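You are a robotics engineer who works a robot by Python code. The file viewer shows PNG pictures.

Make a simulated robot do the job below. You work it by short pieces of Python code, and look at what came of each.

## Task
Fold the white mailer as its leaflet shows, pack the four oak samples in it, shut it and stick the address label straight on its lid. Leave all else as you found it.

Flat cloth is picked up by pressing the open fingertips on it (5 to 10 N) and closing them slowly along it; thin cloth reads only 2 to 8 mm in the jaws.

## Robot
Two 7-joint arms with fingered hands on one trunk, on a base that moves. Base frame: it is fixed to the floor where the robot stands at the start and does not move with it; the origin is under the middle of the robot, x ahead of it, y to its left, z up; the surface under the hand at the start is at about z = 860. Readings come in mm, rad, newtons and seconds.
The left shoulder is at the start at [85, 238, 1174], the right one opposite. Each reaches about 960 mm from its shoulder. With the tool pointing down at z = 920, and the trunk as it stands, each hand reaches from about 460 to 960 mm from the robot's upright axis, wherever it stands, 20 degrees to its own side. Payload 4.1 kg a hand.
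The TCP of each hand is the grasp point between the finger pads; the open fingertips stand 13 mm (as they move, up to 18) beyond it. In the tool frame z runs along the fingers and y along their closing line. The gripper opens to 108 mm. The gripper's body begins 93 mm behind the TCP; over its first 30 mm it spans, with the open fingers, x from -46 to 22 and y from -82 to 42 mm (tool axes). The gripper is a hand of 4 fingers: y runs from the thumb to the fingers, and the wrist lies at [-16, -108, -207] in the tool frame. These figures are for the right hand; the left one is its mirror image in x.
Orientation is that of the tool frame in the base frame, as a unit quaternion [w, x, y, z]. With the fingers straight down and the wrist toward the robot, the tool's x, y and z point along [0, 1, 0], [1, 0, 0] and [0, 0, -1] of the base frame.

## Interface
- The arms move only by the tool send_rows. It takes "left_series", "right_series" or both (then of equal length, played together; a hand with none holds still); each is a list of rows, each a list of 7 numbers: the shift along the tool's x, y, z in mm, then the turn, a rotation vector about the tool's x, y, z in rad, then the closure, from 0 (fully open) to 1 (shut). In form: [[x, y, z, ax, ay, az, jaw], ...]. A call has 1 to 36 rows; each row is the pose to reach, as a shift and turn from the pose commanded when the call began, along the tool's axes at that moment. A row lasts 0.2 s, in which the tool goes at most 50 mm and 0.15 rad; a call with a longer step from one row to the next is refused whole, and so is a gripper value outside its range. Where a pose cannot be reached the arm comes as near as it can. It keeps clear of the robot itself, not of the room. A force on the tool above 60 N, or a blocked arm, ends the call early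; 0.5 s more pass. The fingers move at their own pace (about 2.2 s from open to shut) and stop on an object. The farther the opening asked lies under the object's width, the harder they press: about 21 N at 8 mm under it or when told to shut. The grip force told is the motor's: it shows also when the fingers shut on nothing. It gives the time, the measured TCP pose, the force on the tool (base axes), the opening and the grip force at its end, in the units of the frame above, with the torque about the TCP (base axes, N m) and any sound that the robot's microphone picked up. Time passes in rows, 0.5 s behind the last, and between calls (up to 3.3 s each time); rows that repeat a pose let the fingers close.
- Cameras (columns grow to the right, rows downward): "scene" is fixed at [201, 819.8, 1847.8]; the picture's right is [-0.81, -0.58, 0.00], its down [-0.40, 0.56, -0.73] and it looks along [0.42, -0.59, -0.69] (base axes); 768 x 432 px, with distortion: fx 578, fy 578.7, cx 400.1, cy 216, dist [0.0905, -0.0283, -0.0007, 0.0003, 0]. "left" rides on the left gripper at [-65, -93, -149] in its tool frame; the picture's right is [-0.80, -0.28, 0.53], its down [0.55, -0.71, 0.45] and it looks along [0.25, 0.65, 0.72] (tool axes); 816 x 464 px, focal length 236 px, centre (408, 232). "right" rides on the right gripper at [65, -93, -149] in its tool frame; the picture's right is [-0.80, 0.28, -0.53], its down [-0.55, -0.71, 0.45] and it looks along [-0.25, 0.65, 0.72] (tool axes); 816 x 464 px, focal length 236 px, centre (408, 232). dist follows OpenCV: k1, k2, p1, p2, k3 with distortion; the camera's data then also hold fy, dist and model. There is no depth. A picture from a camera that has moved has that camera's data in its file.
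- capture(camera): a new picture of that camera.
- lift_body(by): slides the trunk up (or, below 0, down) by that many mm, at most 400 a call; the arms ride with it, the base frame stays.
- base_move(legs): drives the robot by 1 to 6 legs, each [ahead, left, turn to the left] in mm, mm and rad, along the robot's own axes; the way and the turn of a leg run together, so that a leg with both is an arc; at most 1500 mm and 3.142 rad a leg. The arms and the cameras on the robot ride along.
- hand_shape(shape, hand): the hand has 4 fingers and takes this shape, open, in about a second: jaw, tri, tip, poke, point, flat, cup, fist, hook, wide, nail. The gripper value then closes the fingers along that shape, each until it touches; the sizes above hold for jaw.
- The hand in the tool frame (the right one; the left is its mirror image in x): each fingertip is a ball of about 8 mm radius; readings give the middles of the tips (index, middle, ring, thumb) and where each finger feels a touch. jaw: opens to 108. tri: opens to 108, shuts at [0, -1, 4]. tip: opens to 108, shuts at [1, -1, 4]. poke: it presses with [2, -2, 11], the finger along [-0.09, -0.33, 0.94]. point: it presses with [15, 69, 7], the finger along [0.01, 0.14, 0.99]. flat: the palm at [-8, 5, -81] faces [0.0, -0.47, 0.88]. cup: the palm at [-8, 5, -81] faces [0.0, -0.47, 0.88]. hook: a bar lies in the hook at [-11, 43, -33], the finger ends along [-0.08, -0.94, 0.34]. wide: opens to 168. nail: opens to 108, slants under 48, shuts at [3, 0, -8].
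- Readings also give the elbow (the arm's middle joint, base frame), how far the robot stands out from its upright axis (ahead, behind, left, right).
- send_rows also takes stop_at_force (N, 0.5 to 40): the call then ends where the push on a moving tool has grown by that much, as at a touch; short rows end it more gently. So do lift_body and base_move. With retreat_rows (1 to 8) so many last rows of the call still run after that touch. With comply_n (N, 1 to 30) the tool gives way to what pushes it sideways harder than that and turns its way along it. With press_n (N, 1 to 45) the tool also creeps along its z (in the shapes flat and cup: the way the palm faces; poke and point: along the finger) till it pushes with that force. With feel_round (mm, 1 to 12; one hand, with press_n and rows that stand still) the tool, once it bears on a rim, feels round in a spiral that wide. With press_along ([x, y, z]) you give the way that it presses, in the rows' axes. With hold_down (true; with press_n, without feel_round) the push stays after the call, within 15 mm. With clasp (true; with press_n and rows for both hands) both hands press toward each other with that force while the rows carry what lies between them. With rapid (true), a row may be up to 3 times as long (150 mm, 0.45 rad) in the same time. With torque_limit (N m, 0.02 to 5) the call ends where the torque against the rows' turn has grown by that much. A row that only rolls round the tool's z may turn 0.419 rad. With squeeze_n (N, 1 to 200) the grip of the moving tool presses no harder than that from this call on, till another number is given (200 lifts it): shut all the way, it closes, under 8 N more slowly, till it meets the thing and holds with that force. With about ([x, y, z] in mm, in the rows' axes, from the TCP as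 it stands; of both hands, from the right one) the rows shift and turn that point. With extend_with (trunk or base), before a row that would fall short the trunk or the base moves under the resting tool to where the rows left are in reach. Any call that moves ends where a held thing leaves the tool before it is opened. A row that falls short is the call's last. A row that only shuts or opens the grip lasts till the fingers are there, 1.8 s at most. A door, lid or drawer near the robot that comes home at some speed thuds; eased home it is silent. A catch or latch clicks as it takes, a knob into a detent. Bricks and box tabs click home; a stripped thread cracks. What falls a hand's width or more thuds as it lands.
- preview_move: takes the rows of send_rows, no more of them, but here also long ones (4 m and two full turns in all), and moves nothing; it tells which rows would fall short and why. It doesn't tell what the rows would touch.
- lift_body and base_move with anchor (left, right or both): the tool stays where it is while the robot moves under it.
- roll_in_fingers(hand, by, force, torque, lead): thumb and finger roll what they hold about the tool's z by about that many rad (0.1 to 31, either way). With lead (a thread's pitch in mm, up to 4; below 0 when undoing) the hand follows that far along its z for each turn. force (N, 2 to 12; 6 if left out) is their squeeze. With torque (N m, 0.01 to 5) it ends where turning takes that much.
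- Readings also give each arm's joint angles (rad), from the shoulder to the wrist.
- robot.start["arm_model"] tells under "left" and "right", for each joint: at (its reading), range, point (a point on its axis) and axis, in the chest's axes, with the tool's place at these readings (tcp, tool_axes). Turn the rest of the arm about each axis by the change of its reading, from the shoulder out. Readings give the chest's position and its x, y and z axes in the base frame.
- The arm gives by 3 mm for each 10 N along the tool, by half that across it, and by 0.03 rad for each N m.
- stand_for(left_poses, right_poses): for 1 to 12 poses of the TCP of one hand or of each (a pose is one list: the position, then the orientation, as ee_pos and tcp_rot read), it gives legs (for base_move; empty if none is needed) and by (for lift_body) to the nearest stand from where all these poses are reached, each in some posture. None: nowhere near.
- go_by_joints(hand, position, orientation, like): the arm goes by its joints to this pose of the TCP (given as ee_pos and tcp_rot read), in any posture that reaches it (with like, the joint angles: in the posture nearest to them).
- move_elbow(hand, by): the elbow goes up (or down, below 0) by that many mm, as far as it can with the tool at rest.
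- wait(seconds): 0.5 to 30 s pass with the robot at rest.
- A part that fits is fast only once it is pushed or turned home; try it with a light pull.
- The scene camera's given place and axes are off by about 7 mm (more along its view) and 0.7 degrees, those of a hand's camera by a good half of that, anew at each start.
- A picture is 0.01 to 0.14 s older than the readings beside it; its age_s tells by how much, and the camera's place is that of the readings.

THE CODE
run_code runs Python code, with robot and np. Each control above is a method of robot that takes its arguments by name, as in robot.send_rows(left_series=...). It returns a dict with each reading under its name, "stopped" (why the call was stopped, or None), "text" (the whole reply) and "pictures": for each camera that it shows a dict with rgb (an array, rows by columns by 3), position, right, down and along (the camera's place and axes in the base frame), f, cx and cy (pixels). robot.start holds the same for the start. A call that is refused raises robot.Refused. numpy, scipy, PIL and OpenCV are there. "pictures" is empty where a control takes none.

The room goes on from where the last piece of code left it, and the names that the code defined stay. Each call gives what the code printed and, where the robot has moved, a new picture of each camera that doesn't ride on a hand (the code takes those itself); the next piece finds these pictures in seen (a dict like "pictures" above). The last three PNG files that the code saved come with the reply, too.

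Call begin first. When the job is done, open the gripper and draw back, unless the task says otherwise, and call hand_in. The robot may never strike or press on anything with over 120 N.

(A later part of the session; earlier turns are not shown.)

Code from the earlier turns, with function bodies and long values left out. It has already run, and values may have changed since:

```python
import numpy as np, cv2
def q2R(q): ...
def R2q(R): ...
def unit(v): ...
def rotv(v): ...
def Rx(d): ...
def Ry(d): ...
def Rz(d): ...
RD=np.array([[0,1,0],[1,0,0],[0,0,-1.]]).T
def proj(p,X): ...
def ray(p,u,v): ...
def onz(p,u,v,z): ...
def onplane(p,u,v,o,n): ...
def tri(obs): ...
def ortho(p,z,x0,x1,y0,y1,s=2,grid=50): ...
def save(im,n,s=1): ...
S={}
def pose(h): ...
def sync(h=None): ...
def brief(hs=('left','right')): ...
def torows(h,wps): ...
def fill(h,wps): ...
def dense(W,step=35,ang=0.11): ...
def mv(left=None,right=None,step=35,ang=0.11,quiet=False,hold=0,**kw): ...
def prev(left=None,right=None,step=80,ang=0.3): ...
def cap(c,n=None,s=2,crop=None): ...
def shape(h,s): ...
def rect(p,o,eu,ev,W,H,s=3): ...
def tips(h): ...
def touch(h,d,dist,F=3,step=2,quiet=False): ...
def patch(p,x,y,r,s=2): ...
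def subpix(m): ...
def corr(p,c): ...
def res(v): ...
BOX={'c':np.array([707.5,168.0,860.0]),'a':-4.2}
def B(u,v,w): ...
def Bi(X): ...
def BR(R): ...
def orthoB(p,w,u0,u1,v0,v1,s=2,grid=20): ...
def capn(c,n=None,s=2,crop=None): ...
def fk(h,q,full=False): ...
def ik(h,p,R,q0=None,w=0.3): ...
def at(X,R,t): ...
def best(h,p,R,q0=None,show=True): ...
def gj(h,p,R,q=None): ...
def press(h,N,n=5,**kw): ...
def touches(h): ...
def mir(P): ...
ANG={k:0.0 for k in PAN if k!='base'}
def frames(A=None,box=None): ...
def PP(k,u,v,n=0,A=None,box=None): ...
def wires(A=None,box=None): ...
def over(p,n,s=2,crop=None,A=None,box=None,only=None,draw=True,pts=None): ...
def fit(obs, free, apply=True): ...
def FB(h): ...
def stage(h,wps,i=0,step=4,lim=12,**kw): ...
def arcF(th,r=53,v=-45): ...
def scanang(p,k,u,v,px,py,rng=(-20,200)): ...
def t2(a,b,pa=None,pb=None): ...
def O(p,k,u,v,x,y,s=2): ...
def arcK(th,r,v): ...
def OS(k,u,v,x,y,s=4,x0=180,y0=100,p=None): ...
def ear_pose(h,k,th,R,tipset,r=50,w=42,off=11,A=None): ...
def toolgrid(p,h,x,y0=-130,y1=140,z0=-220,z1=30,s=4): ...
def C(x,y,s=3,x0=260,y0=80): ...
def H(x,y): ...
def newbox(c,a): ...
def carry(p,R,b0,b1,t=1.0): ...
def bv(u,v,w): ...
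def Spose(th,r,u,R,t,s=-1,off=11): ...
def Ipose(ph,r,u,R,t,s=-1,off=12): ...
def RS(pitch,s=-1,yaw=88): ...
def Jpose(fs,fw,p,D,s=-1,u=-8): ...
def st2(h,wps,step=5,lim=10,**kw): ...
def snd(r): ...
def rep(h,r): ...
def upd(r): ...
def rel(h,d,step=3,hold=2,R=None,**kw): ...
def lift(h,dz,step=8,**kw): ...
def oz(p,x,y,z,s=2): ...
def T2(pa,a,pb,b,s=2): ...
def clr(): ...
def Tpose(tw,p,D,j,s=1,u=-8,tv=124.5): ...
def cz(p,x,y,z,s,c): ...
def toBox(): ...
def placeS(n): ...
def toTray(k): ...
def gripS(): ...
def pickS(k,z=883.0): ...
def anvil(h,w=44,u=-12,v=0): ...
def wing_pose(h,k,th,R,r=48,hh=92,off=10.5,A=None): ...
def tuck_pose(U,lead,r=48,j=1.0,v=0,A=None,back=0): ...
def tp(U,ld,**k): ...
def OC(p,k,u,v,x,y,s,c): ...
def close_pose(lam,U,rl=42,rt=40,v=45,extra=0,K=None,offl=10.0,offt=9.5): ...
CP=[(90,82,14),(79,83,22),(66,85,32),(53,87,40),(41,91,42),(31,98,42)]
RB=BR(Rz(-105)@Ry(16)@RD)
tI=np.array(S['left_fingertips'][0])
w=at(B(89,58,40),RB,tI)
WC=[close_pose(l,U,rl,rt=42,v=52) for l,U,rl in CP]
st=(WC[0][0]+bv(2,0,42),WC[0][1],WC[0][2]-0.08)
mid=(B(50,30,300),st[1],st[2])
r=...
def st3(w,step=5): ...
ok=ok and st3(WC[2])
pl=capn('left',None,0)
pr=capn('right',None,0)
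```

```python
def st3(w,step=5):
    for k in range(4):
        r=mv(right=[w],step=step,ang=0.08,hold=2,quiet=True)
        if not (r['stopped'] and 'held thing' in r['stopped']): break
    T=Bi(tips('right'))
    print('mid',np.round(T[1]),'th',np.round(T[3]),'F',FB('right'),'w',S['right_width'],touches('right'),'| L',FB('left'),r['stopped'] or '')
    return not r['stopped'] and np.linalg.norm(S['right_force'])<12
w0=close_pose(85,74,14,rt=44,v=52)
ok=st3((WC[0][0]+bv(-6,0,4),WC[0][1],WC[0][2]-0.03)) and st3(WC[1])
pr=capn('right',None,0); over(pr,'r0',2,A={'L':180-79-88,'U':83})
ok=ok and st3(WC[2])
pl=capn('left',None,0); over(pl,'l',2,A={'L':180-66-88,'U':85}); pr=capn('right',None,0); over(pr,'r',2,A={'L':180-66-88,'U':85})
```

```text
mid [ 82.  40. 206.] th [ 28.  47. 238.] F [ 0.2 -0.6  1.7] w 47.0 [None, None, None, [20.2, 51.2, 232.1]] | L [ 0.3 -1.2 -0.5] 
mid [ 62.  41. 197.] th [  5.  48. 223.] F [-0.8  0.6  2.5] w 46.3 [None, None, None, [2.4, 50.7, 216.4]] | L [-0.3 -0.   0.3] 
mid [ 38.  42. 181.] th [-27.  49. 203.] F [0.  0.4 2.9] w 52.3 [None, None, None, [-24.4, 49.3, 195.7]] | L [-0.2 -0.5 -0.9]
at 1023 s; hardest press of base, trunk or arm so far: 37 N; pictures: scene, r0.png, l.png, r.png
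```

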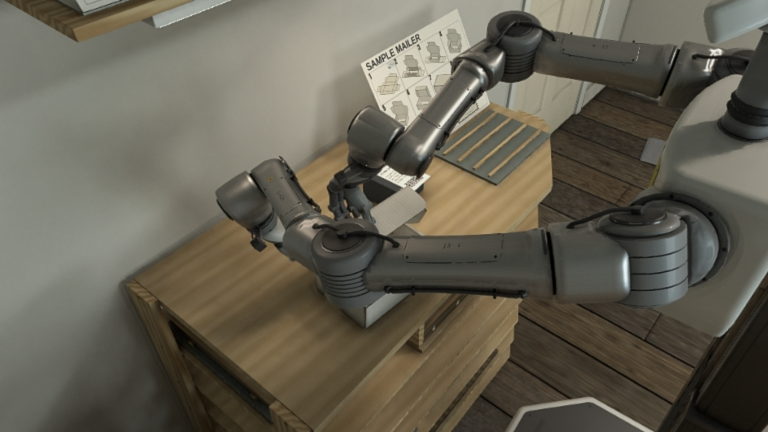

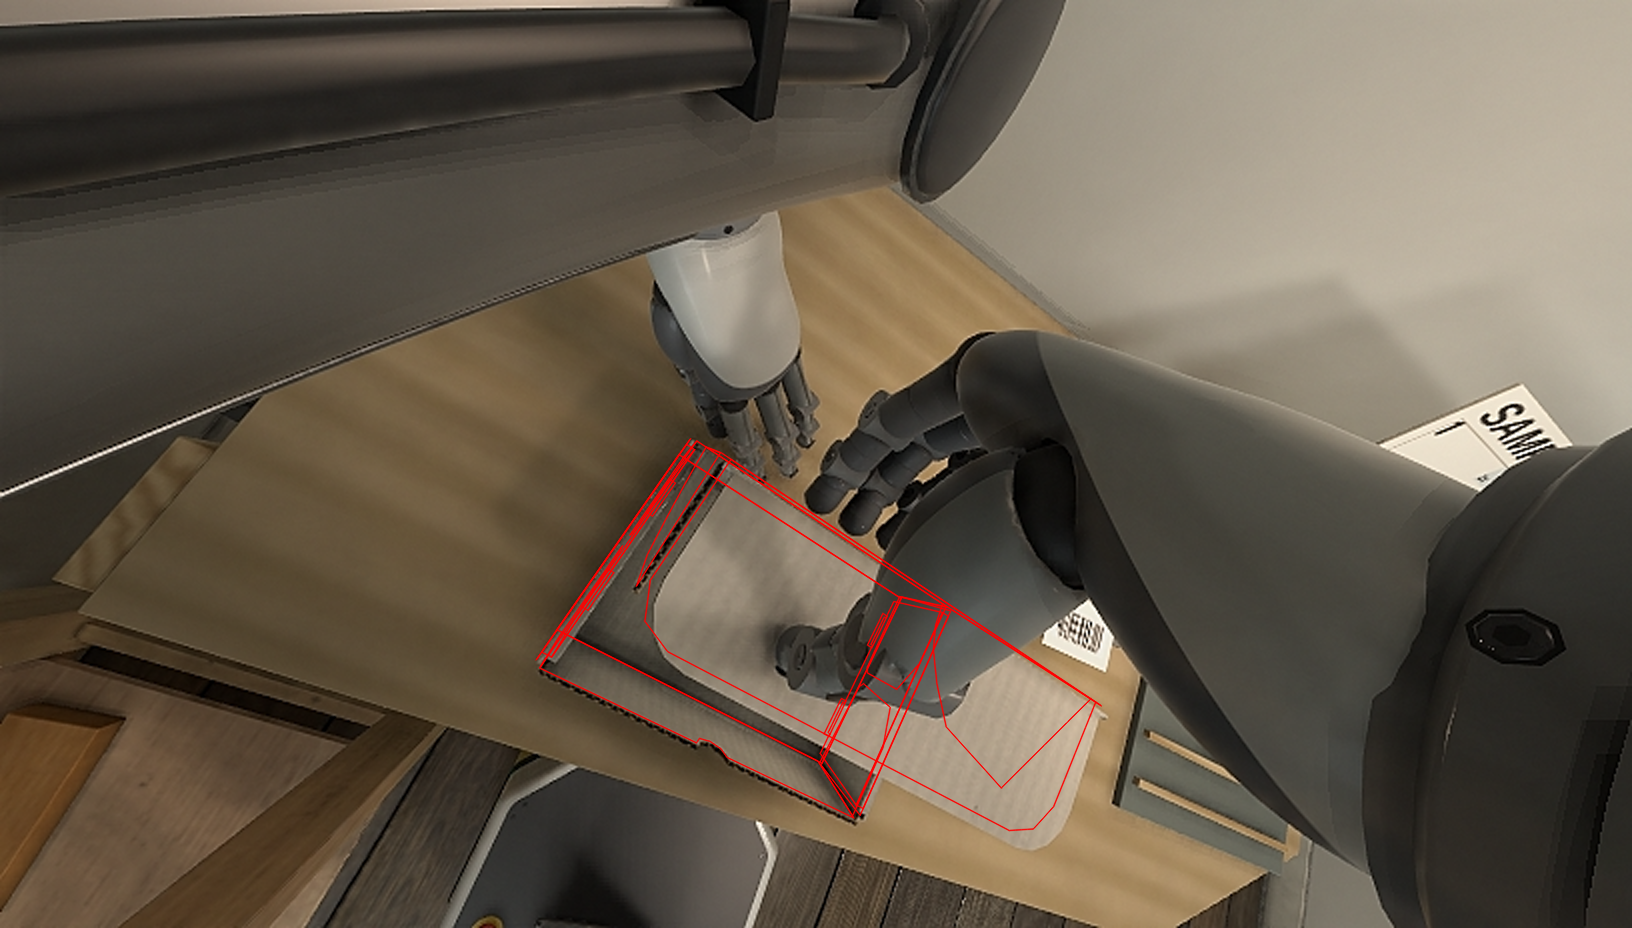

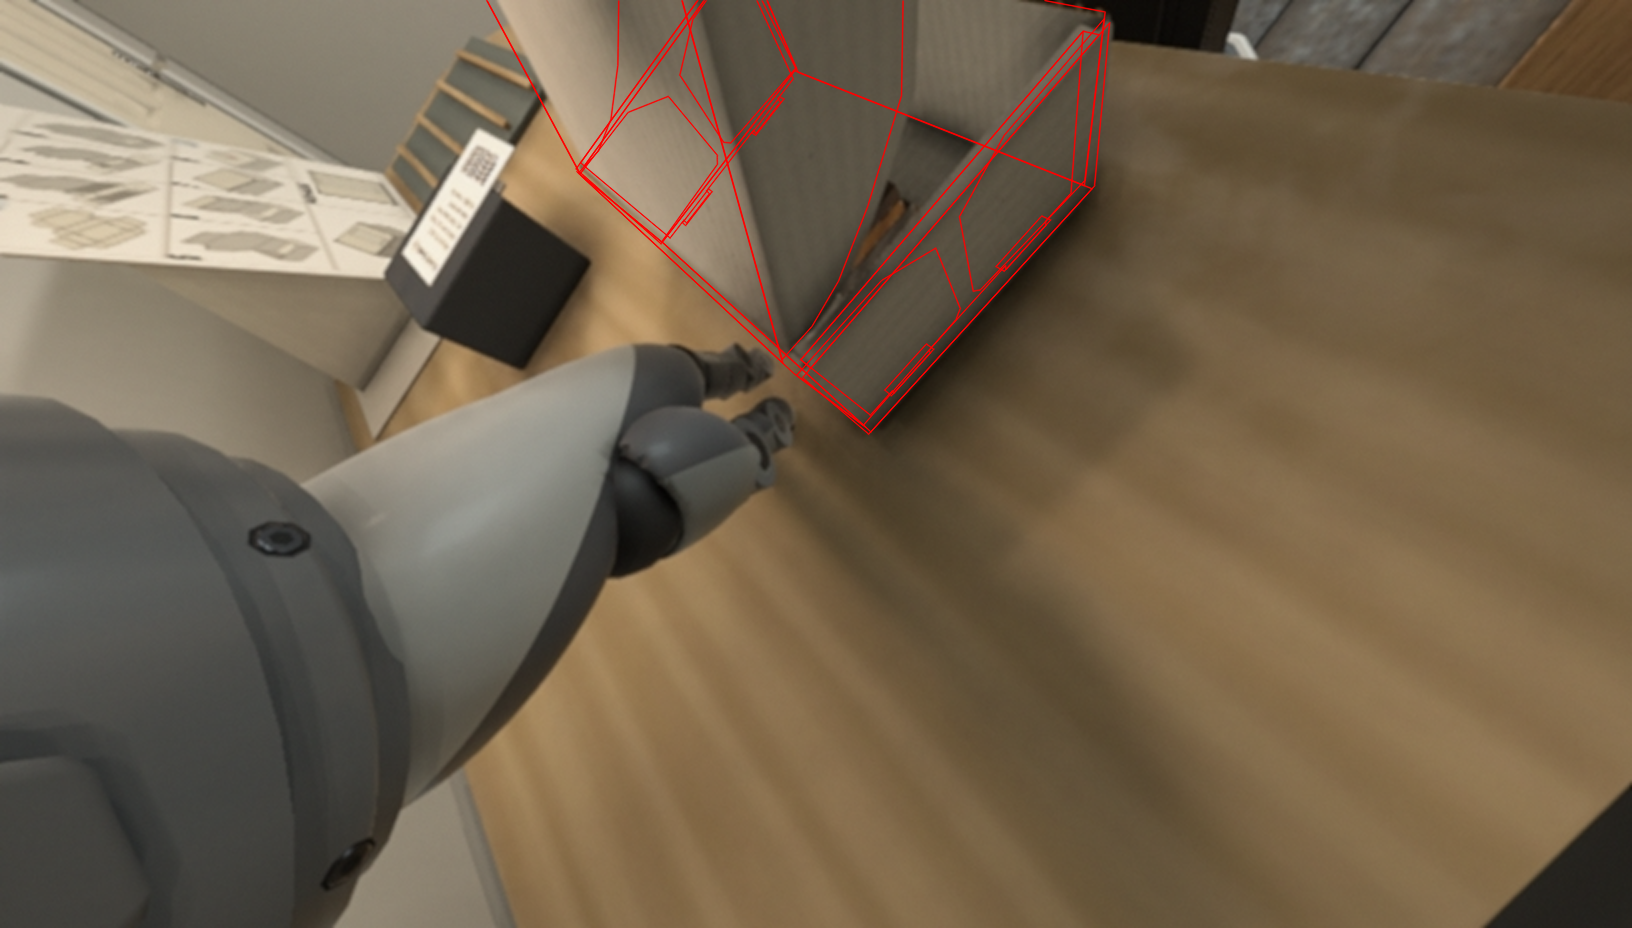

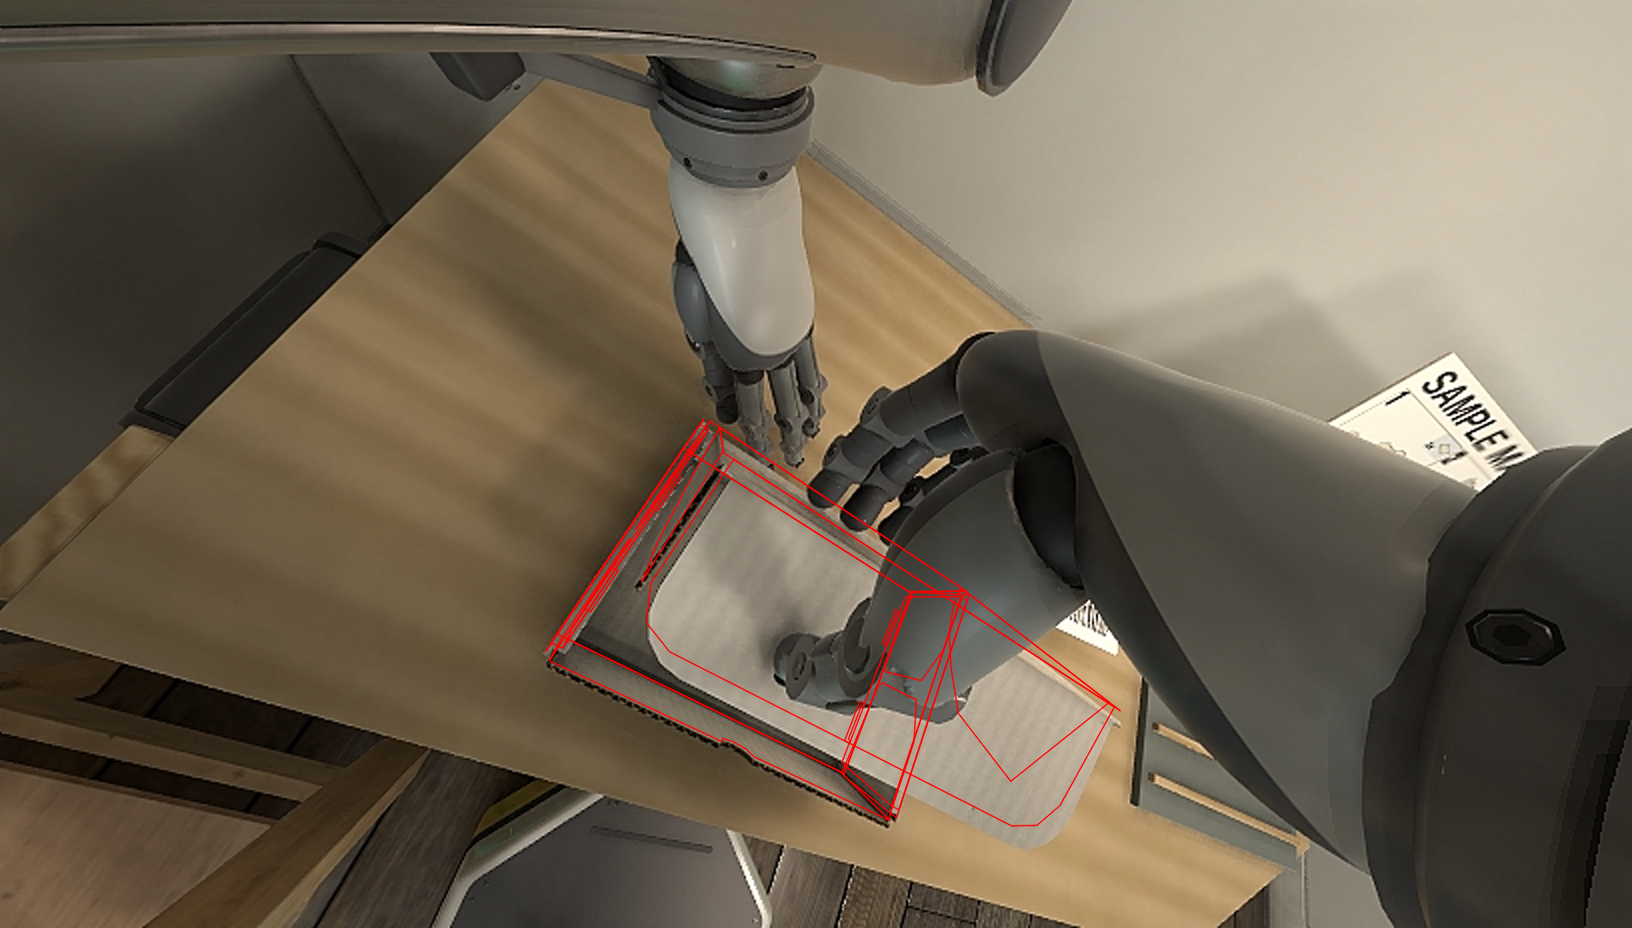

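```python
ANG['K']=90
WC2=[close_pose(l,U,rl,rt=42,v=52) for l,U,rl in [(59,86,36),(53,87,40),(47,89,42),(41,91,42)]]
for w in WC2:
    ok=st3(w)
    if not ok: break
A={'L':180-41-90,'U':91}
ps=capn('scene','s',3,crop=(280,130,500,350))
pl=capn('left',None,0); over(pl,'l',2,A=A); pr=capn('right',None,0); over(pr,'r',2,A=A)
```

```text
mid [ 27.  41. 174.] th [-43.  48. 190.] F [0.6 0.1 2.2] w 54.9 [None, None, None, [-40.0, 48.8, 183.4]] | L [-0.8  0.7  0.1] 
mid [ 19.  40. 163.] th [-55.  46. 174.] F [-0.6  1.2  3.1] w 57.9 [None, None, None, [-51.1, 46.0, 169.4]] | L [0.8 0.1 1.1] 
mid [ 12.  42. 155.] th [-62.  47. 161.] F [-2.1  0.4  3.1] w 58.4 [None, None, None, [-57.0, 48.0, 154.4]] | L [1.  0.3 0. ] 
mid [  4.  43. 149.] th [-68.  49. 144.] F [-0.7  0.4  2.2] w 56.8 [None, None, None, [-63.6, 49.3, 139.7]] | L [0.5 0.8 0.3]
at 1029 s; hardest press of base, trunk or arm so far: 37 N; pictures: scene, s.png, l.png, r.png
```

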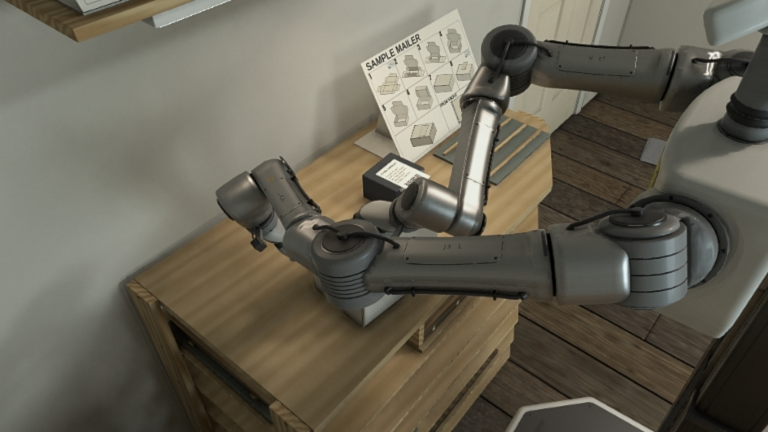

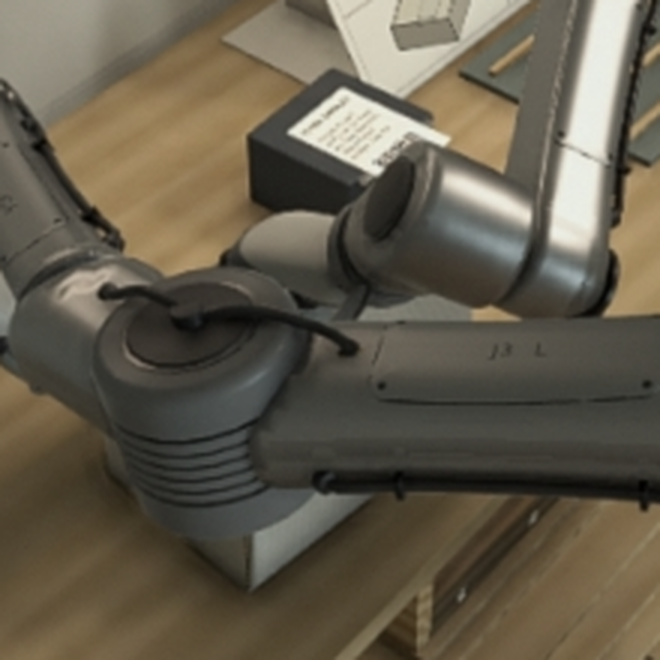

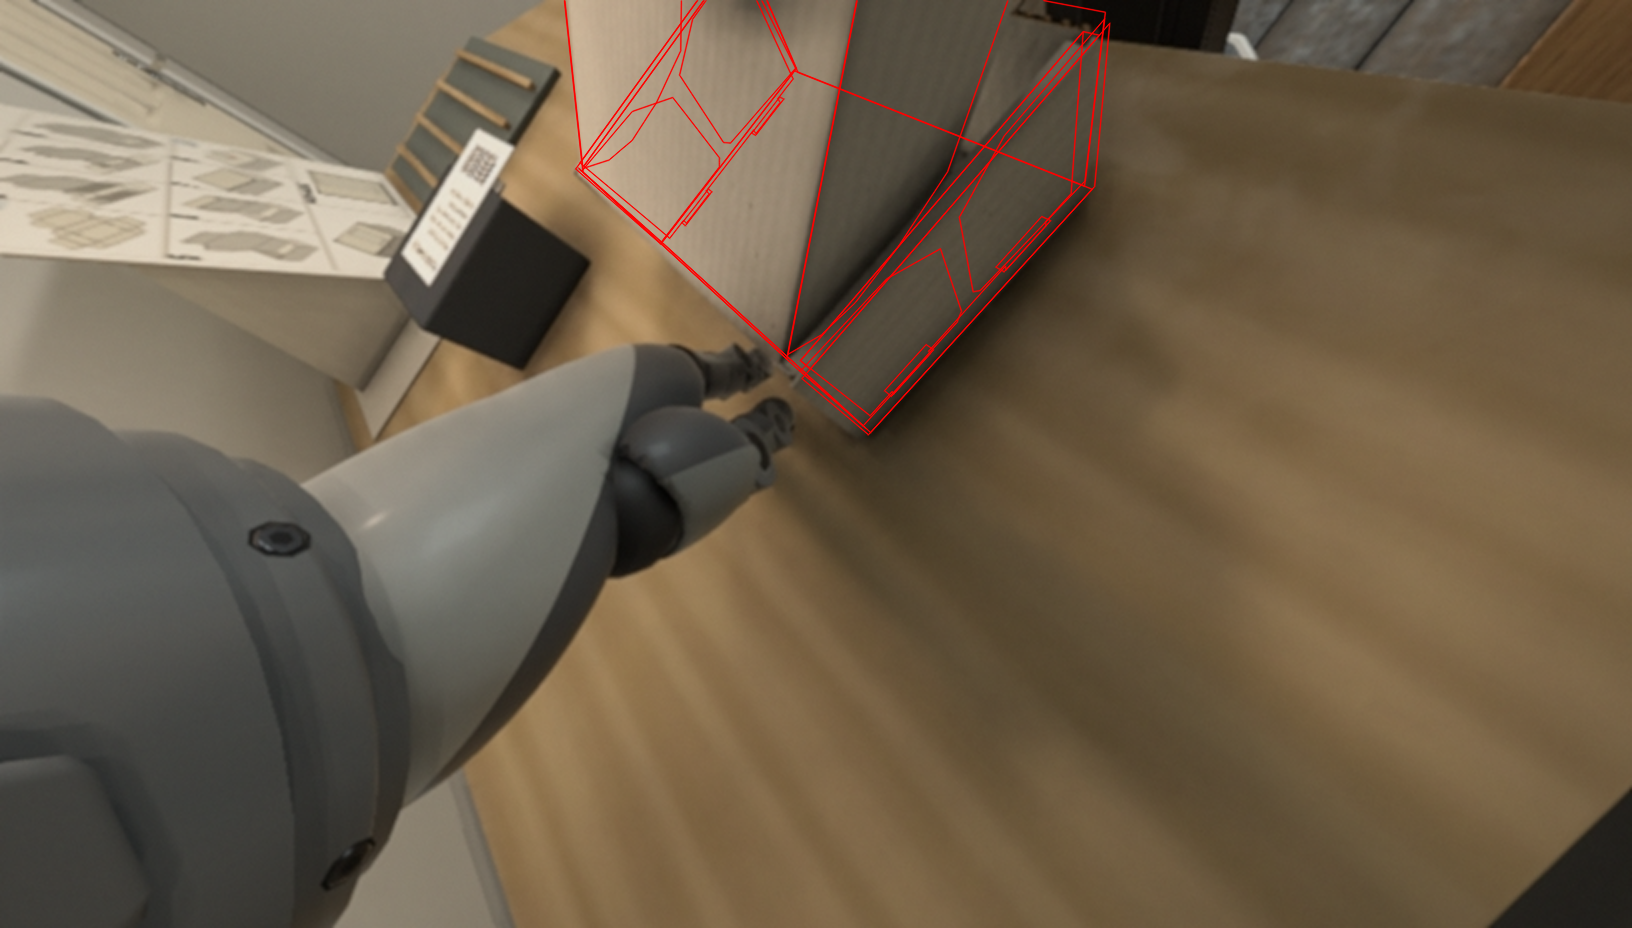

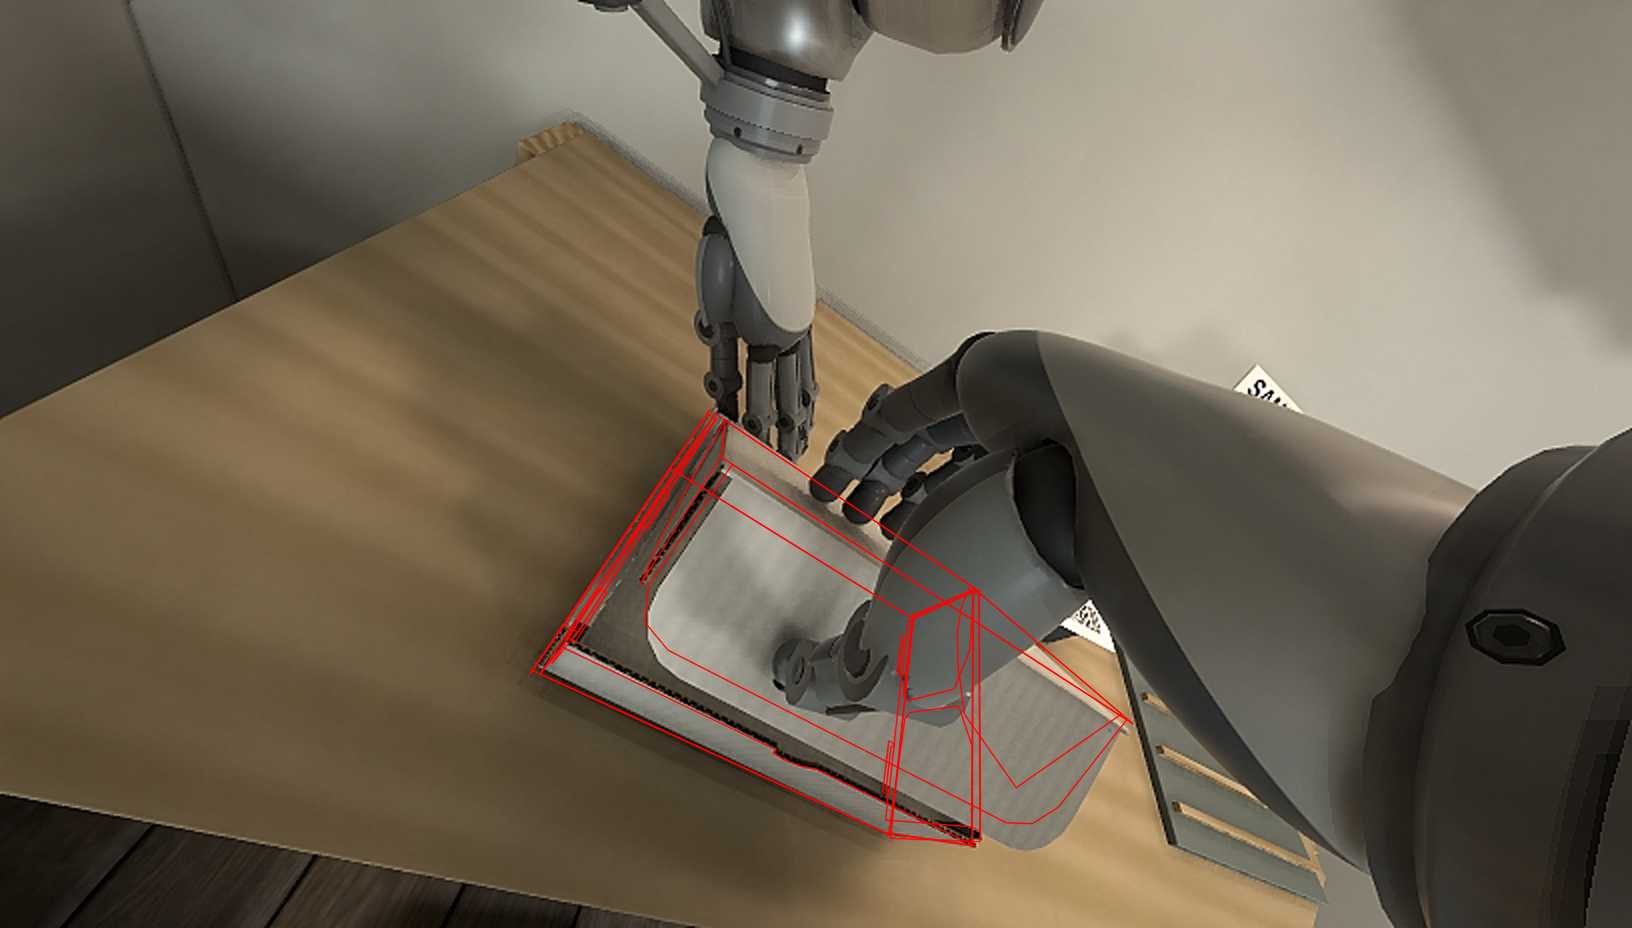

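```python
import inspect
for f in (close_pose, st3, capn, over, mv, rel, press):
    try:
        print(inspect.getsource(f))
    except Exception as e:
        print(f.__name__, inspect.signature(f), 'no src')
pr=capn('right','r.png',2)
pl=capn('left','l.png',2)
ps=capn('scene','s.png',2)
print(BOX, ANG)
print(S['text'])
```

```text
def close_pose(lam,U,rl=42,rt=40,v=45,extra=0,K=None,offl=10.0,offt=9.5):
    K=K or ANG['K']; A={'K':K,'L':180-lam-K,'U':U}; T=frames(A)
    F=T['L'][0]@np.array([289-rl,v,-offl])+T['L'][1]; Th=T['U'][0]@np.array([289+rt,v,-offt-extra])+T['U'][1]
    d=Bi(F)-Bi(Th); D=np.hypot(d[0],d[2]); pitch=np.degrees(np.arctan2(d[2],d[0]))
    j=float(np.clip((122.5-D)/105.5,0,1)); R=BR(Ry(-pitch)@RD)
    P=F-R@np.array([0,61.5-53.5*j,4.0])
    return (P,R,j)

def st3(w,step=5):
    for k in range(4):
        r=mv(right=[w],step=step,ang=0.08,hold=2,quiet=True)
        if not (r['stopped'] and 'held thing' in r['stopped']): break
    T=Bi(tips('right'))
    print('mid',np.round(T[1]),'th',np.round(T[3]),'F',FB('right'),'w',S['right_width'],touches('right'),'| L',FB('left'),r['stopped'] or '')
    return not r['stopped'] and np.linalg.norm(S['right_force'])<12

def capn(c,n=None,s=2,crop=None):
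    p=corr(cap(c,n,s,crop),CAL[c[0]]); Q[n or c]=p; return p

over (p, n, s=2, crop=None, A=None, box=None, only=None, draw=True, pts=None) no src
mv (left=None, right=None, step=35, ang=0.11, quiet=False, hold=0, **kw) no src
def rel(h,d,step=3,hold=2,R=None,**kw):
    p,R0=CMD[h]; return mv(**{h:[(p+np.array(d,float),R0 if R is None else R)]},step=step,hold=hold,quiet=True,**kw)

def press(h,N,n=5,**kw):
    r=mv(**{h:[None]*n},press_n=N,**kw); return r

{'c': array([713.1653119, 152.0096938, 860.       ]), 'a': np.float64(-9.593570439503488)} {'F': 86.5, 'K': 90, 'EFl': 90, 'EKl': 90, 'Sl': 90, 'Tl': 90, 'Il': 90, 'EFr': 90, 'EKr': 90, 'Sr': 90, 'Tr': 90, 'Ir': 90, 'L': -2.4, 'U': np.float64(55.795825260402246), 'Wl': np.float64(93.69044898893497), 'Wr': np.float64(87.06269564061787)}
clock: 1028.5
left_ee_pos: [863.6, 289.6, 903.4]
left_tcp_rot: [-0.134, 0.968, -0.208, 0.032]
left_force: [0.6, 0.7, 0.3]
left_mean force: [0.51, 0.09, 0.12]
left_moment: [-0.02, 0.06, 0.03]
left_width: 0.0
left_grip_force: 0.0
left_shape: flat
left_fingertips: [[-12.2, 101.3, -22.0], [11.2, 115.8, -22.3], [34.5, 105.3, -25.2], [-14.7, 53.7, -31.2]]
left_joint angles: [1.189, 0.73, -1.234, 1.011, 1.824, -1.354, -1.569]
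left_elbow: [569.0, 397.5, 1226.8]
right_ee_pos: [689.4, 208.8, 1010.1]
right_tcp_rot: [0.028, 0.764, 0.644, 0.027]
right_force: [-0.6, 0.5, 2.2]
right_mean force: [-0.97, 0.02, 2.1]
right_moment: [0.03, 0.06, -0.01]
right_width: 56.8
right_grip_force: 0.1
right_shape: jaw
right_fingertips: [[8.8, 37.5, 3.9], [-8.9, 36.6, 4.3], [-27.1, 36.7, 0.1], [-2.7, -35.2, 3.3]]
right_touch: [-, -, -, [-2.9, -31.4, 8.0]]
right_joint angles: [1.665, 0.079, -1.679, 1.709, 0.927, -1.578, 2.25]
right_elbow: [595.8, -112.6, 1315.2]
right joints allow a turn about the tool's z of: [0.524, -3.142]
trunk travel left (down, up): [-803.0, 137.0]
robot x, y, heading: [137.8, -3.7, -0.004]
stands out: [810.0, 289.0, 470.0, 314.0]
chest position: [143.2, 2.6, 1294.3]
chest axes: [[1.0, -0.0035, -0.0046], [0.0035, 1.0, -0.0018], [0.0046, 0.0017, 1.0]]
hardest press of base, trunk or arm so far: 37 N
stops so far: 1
at 1029 s; hardest press of base, trunk or arm so far: 37 N; pictures: r.png.png, l.png.png, s.png.png
```

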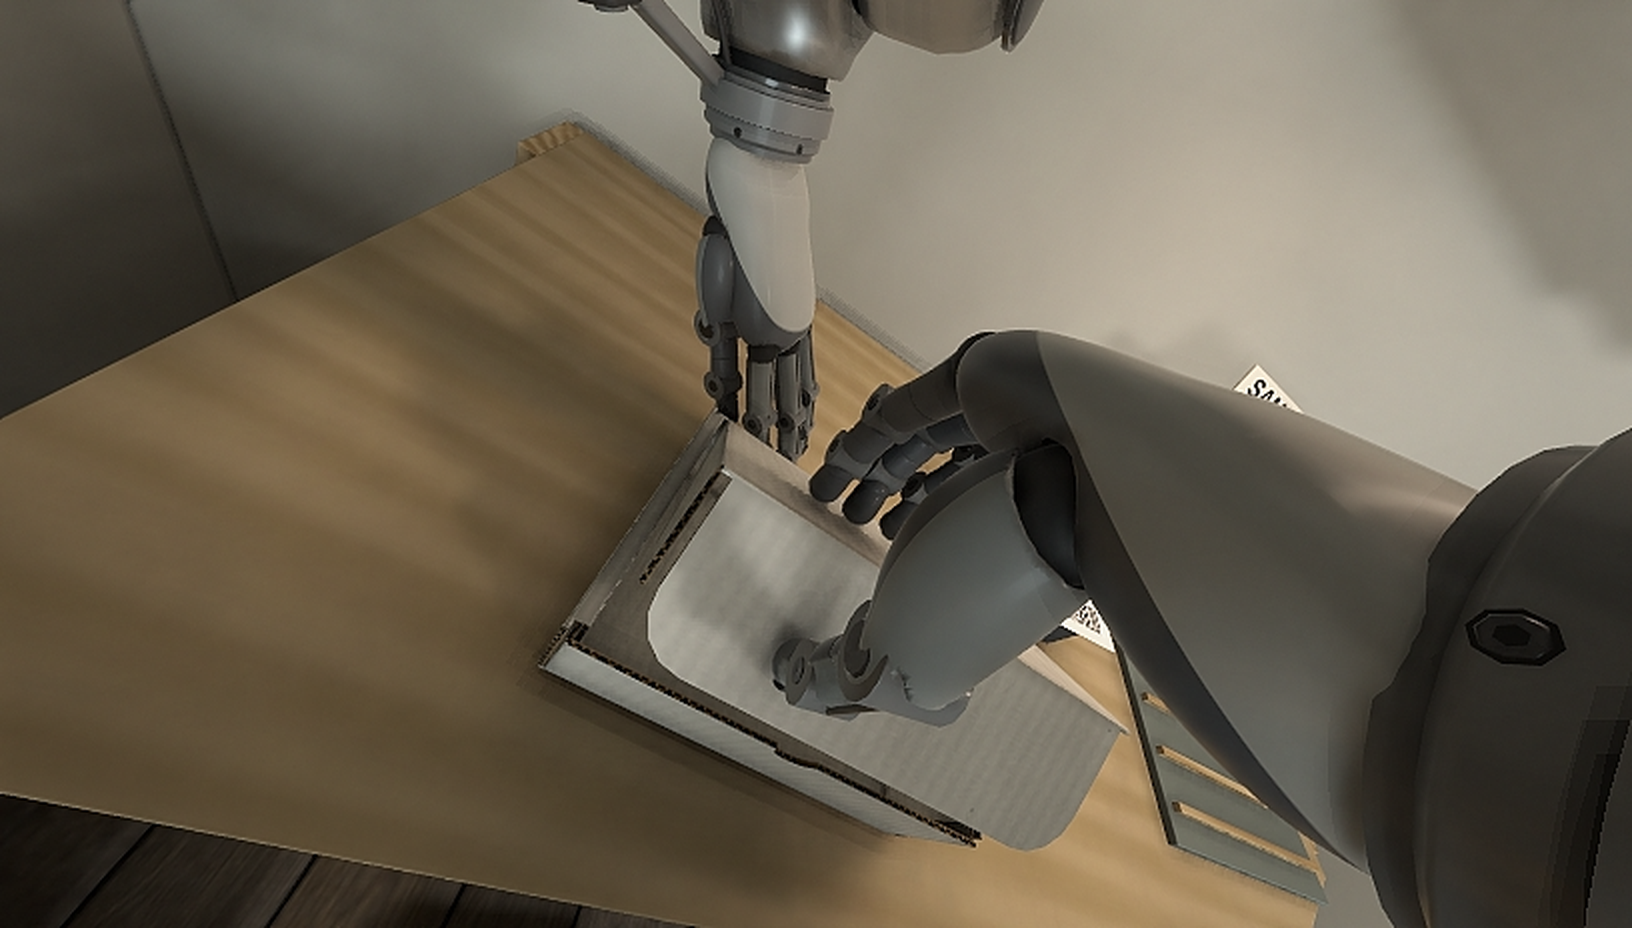

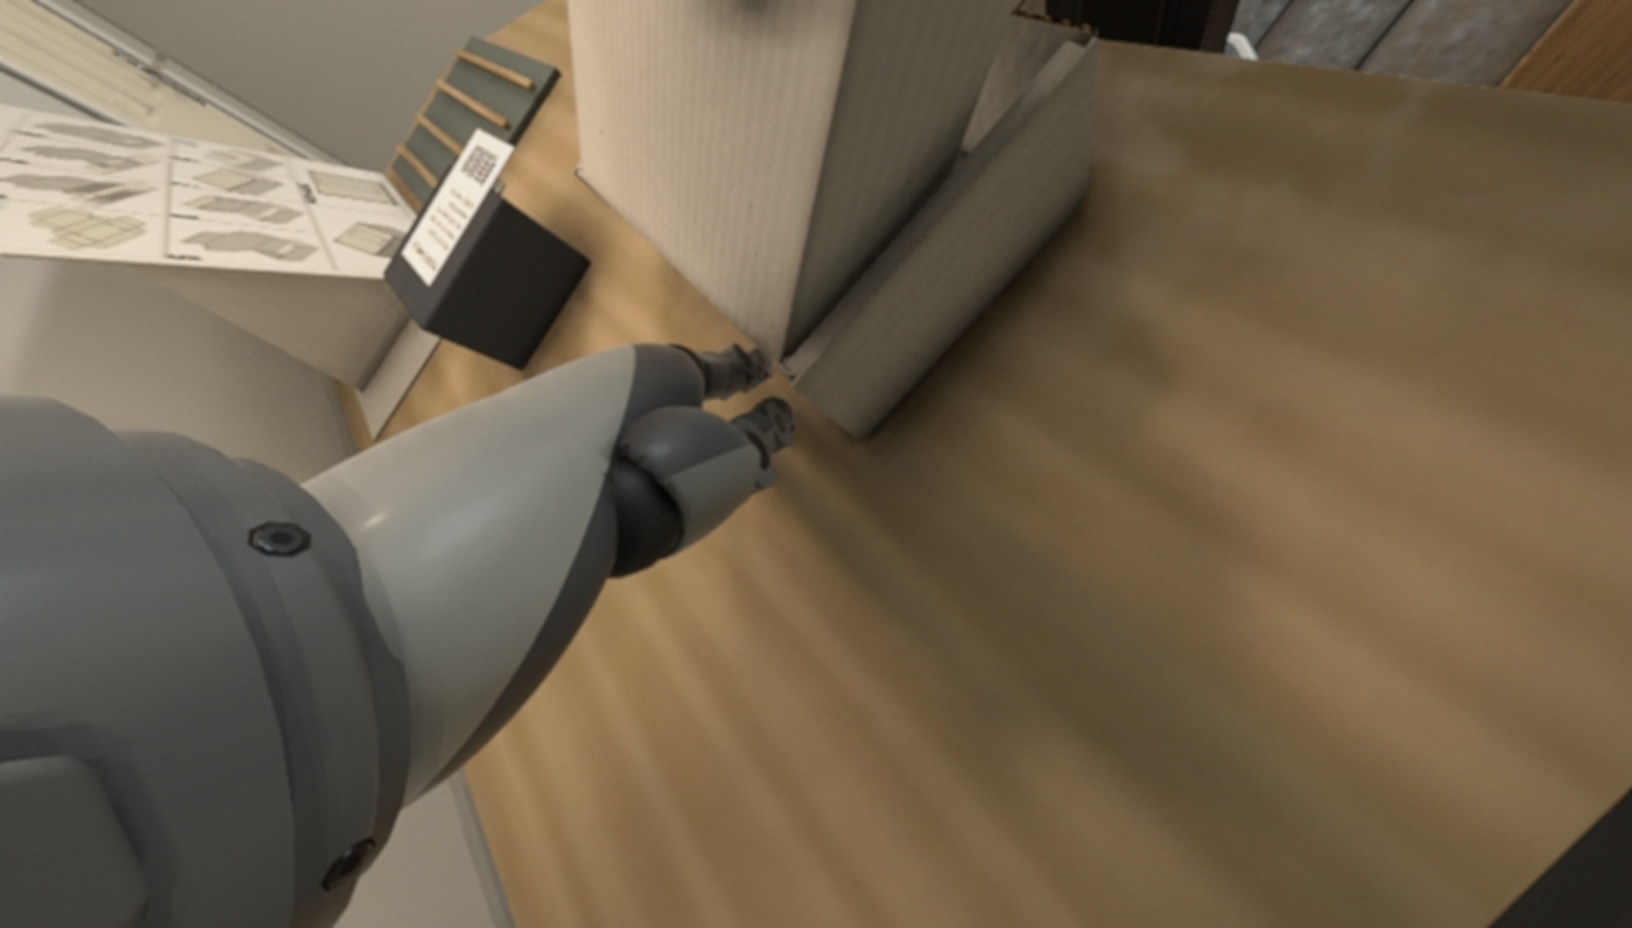

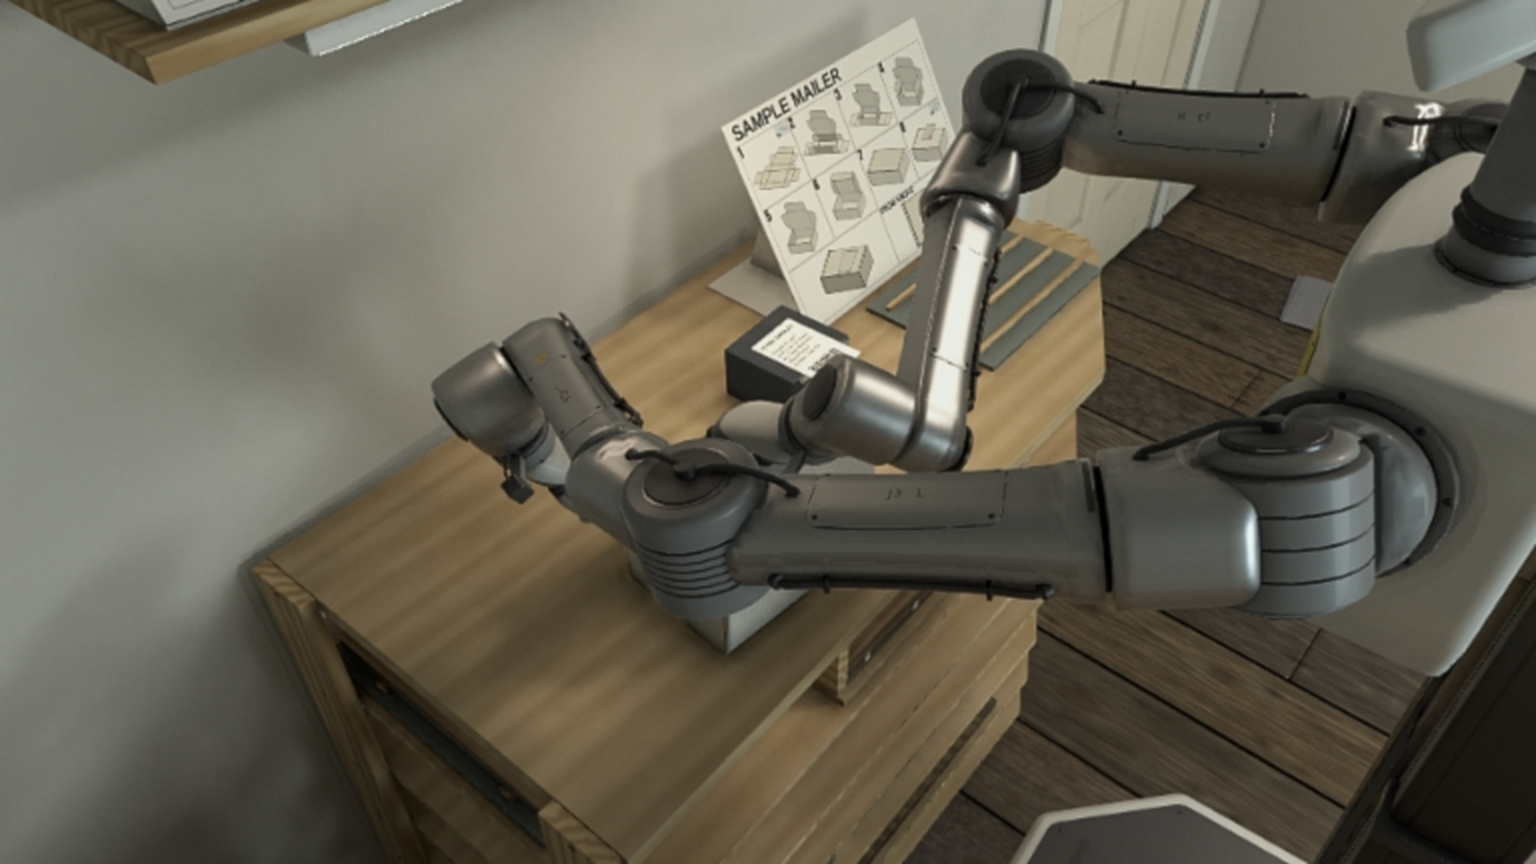

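```python
ok=st3(close_pose(36,95,42,rt=42,v=52))
pr=capn('right','r',2)
def AA(lam,U):
    A=dict(ANG); A['L']=180-lam-A['K']; A['U']=U; return A
over(pr,'ro',s=4,crop=(230,170,600,450),A=AA(36,94),only=['U','L','F','Wl'])
pl=capn('left','l',2)
```

```text
mid [ -3.  44. 142.] th [-75.  48. 129.] F [-1.8  1.3  2.2] w 57.3 [None, None, None, [-69.2, 48.2, 125.0]] | L [ 2.4  0.2 -0.2]
at 1030 s; hardest press of base, trunk or arm so far: 37 N; pictures: scene, r.png, ro.png, l.png
```

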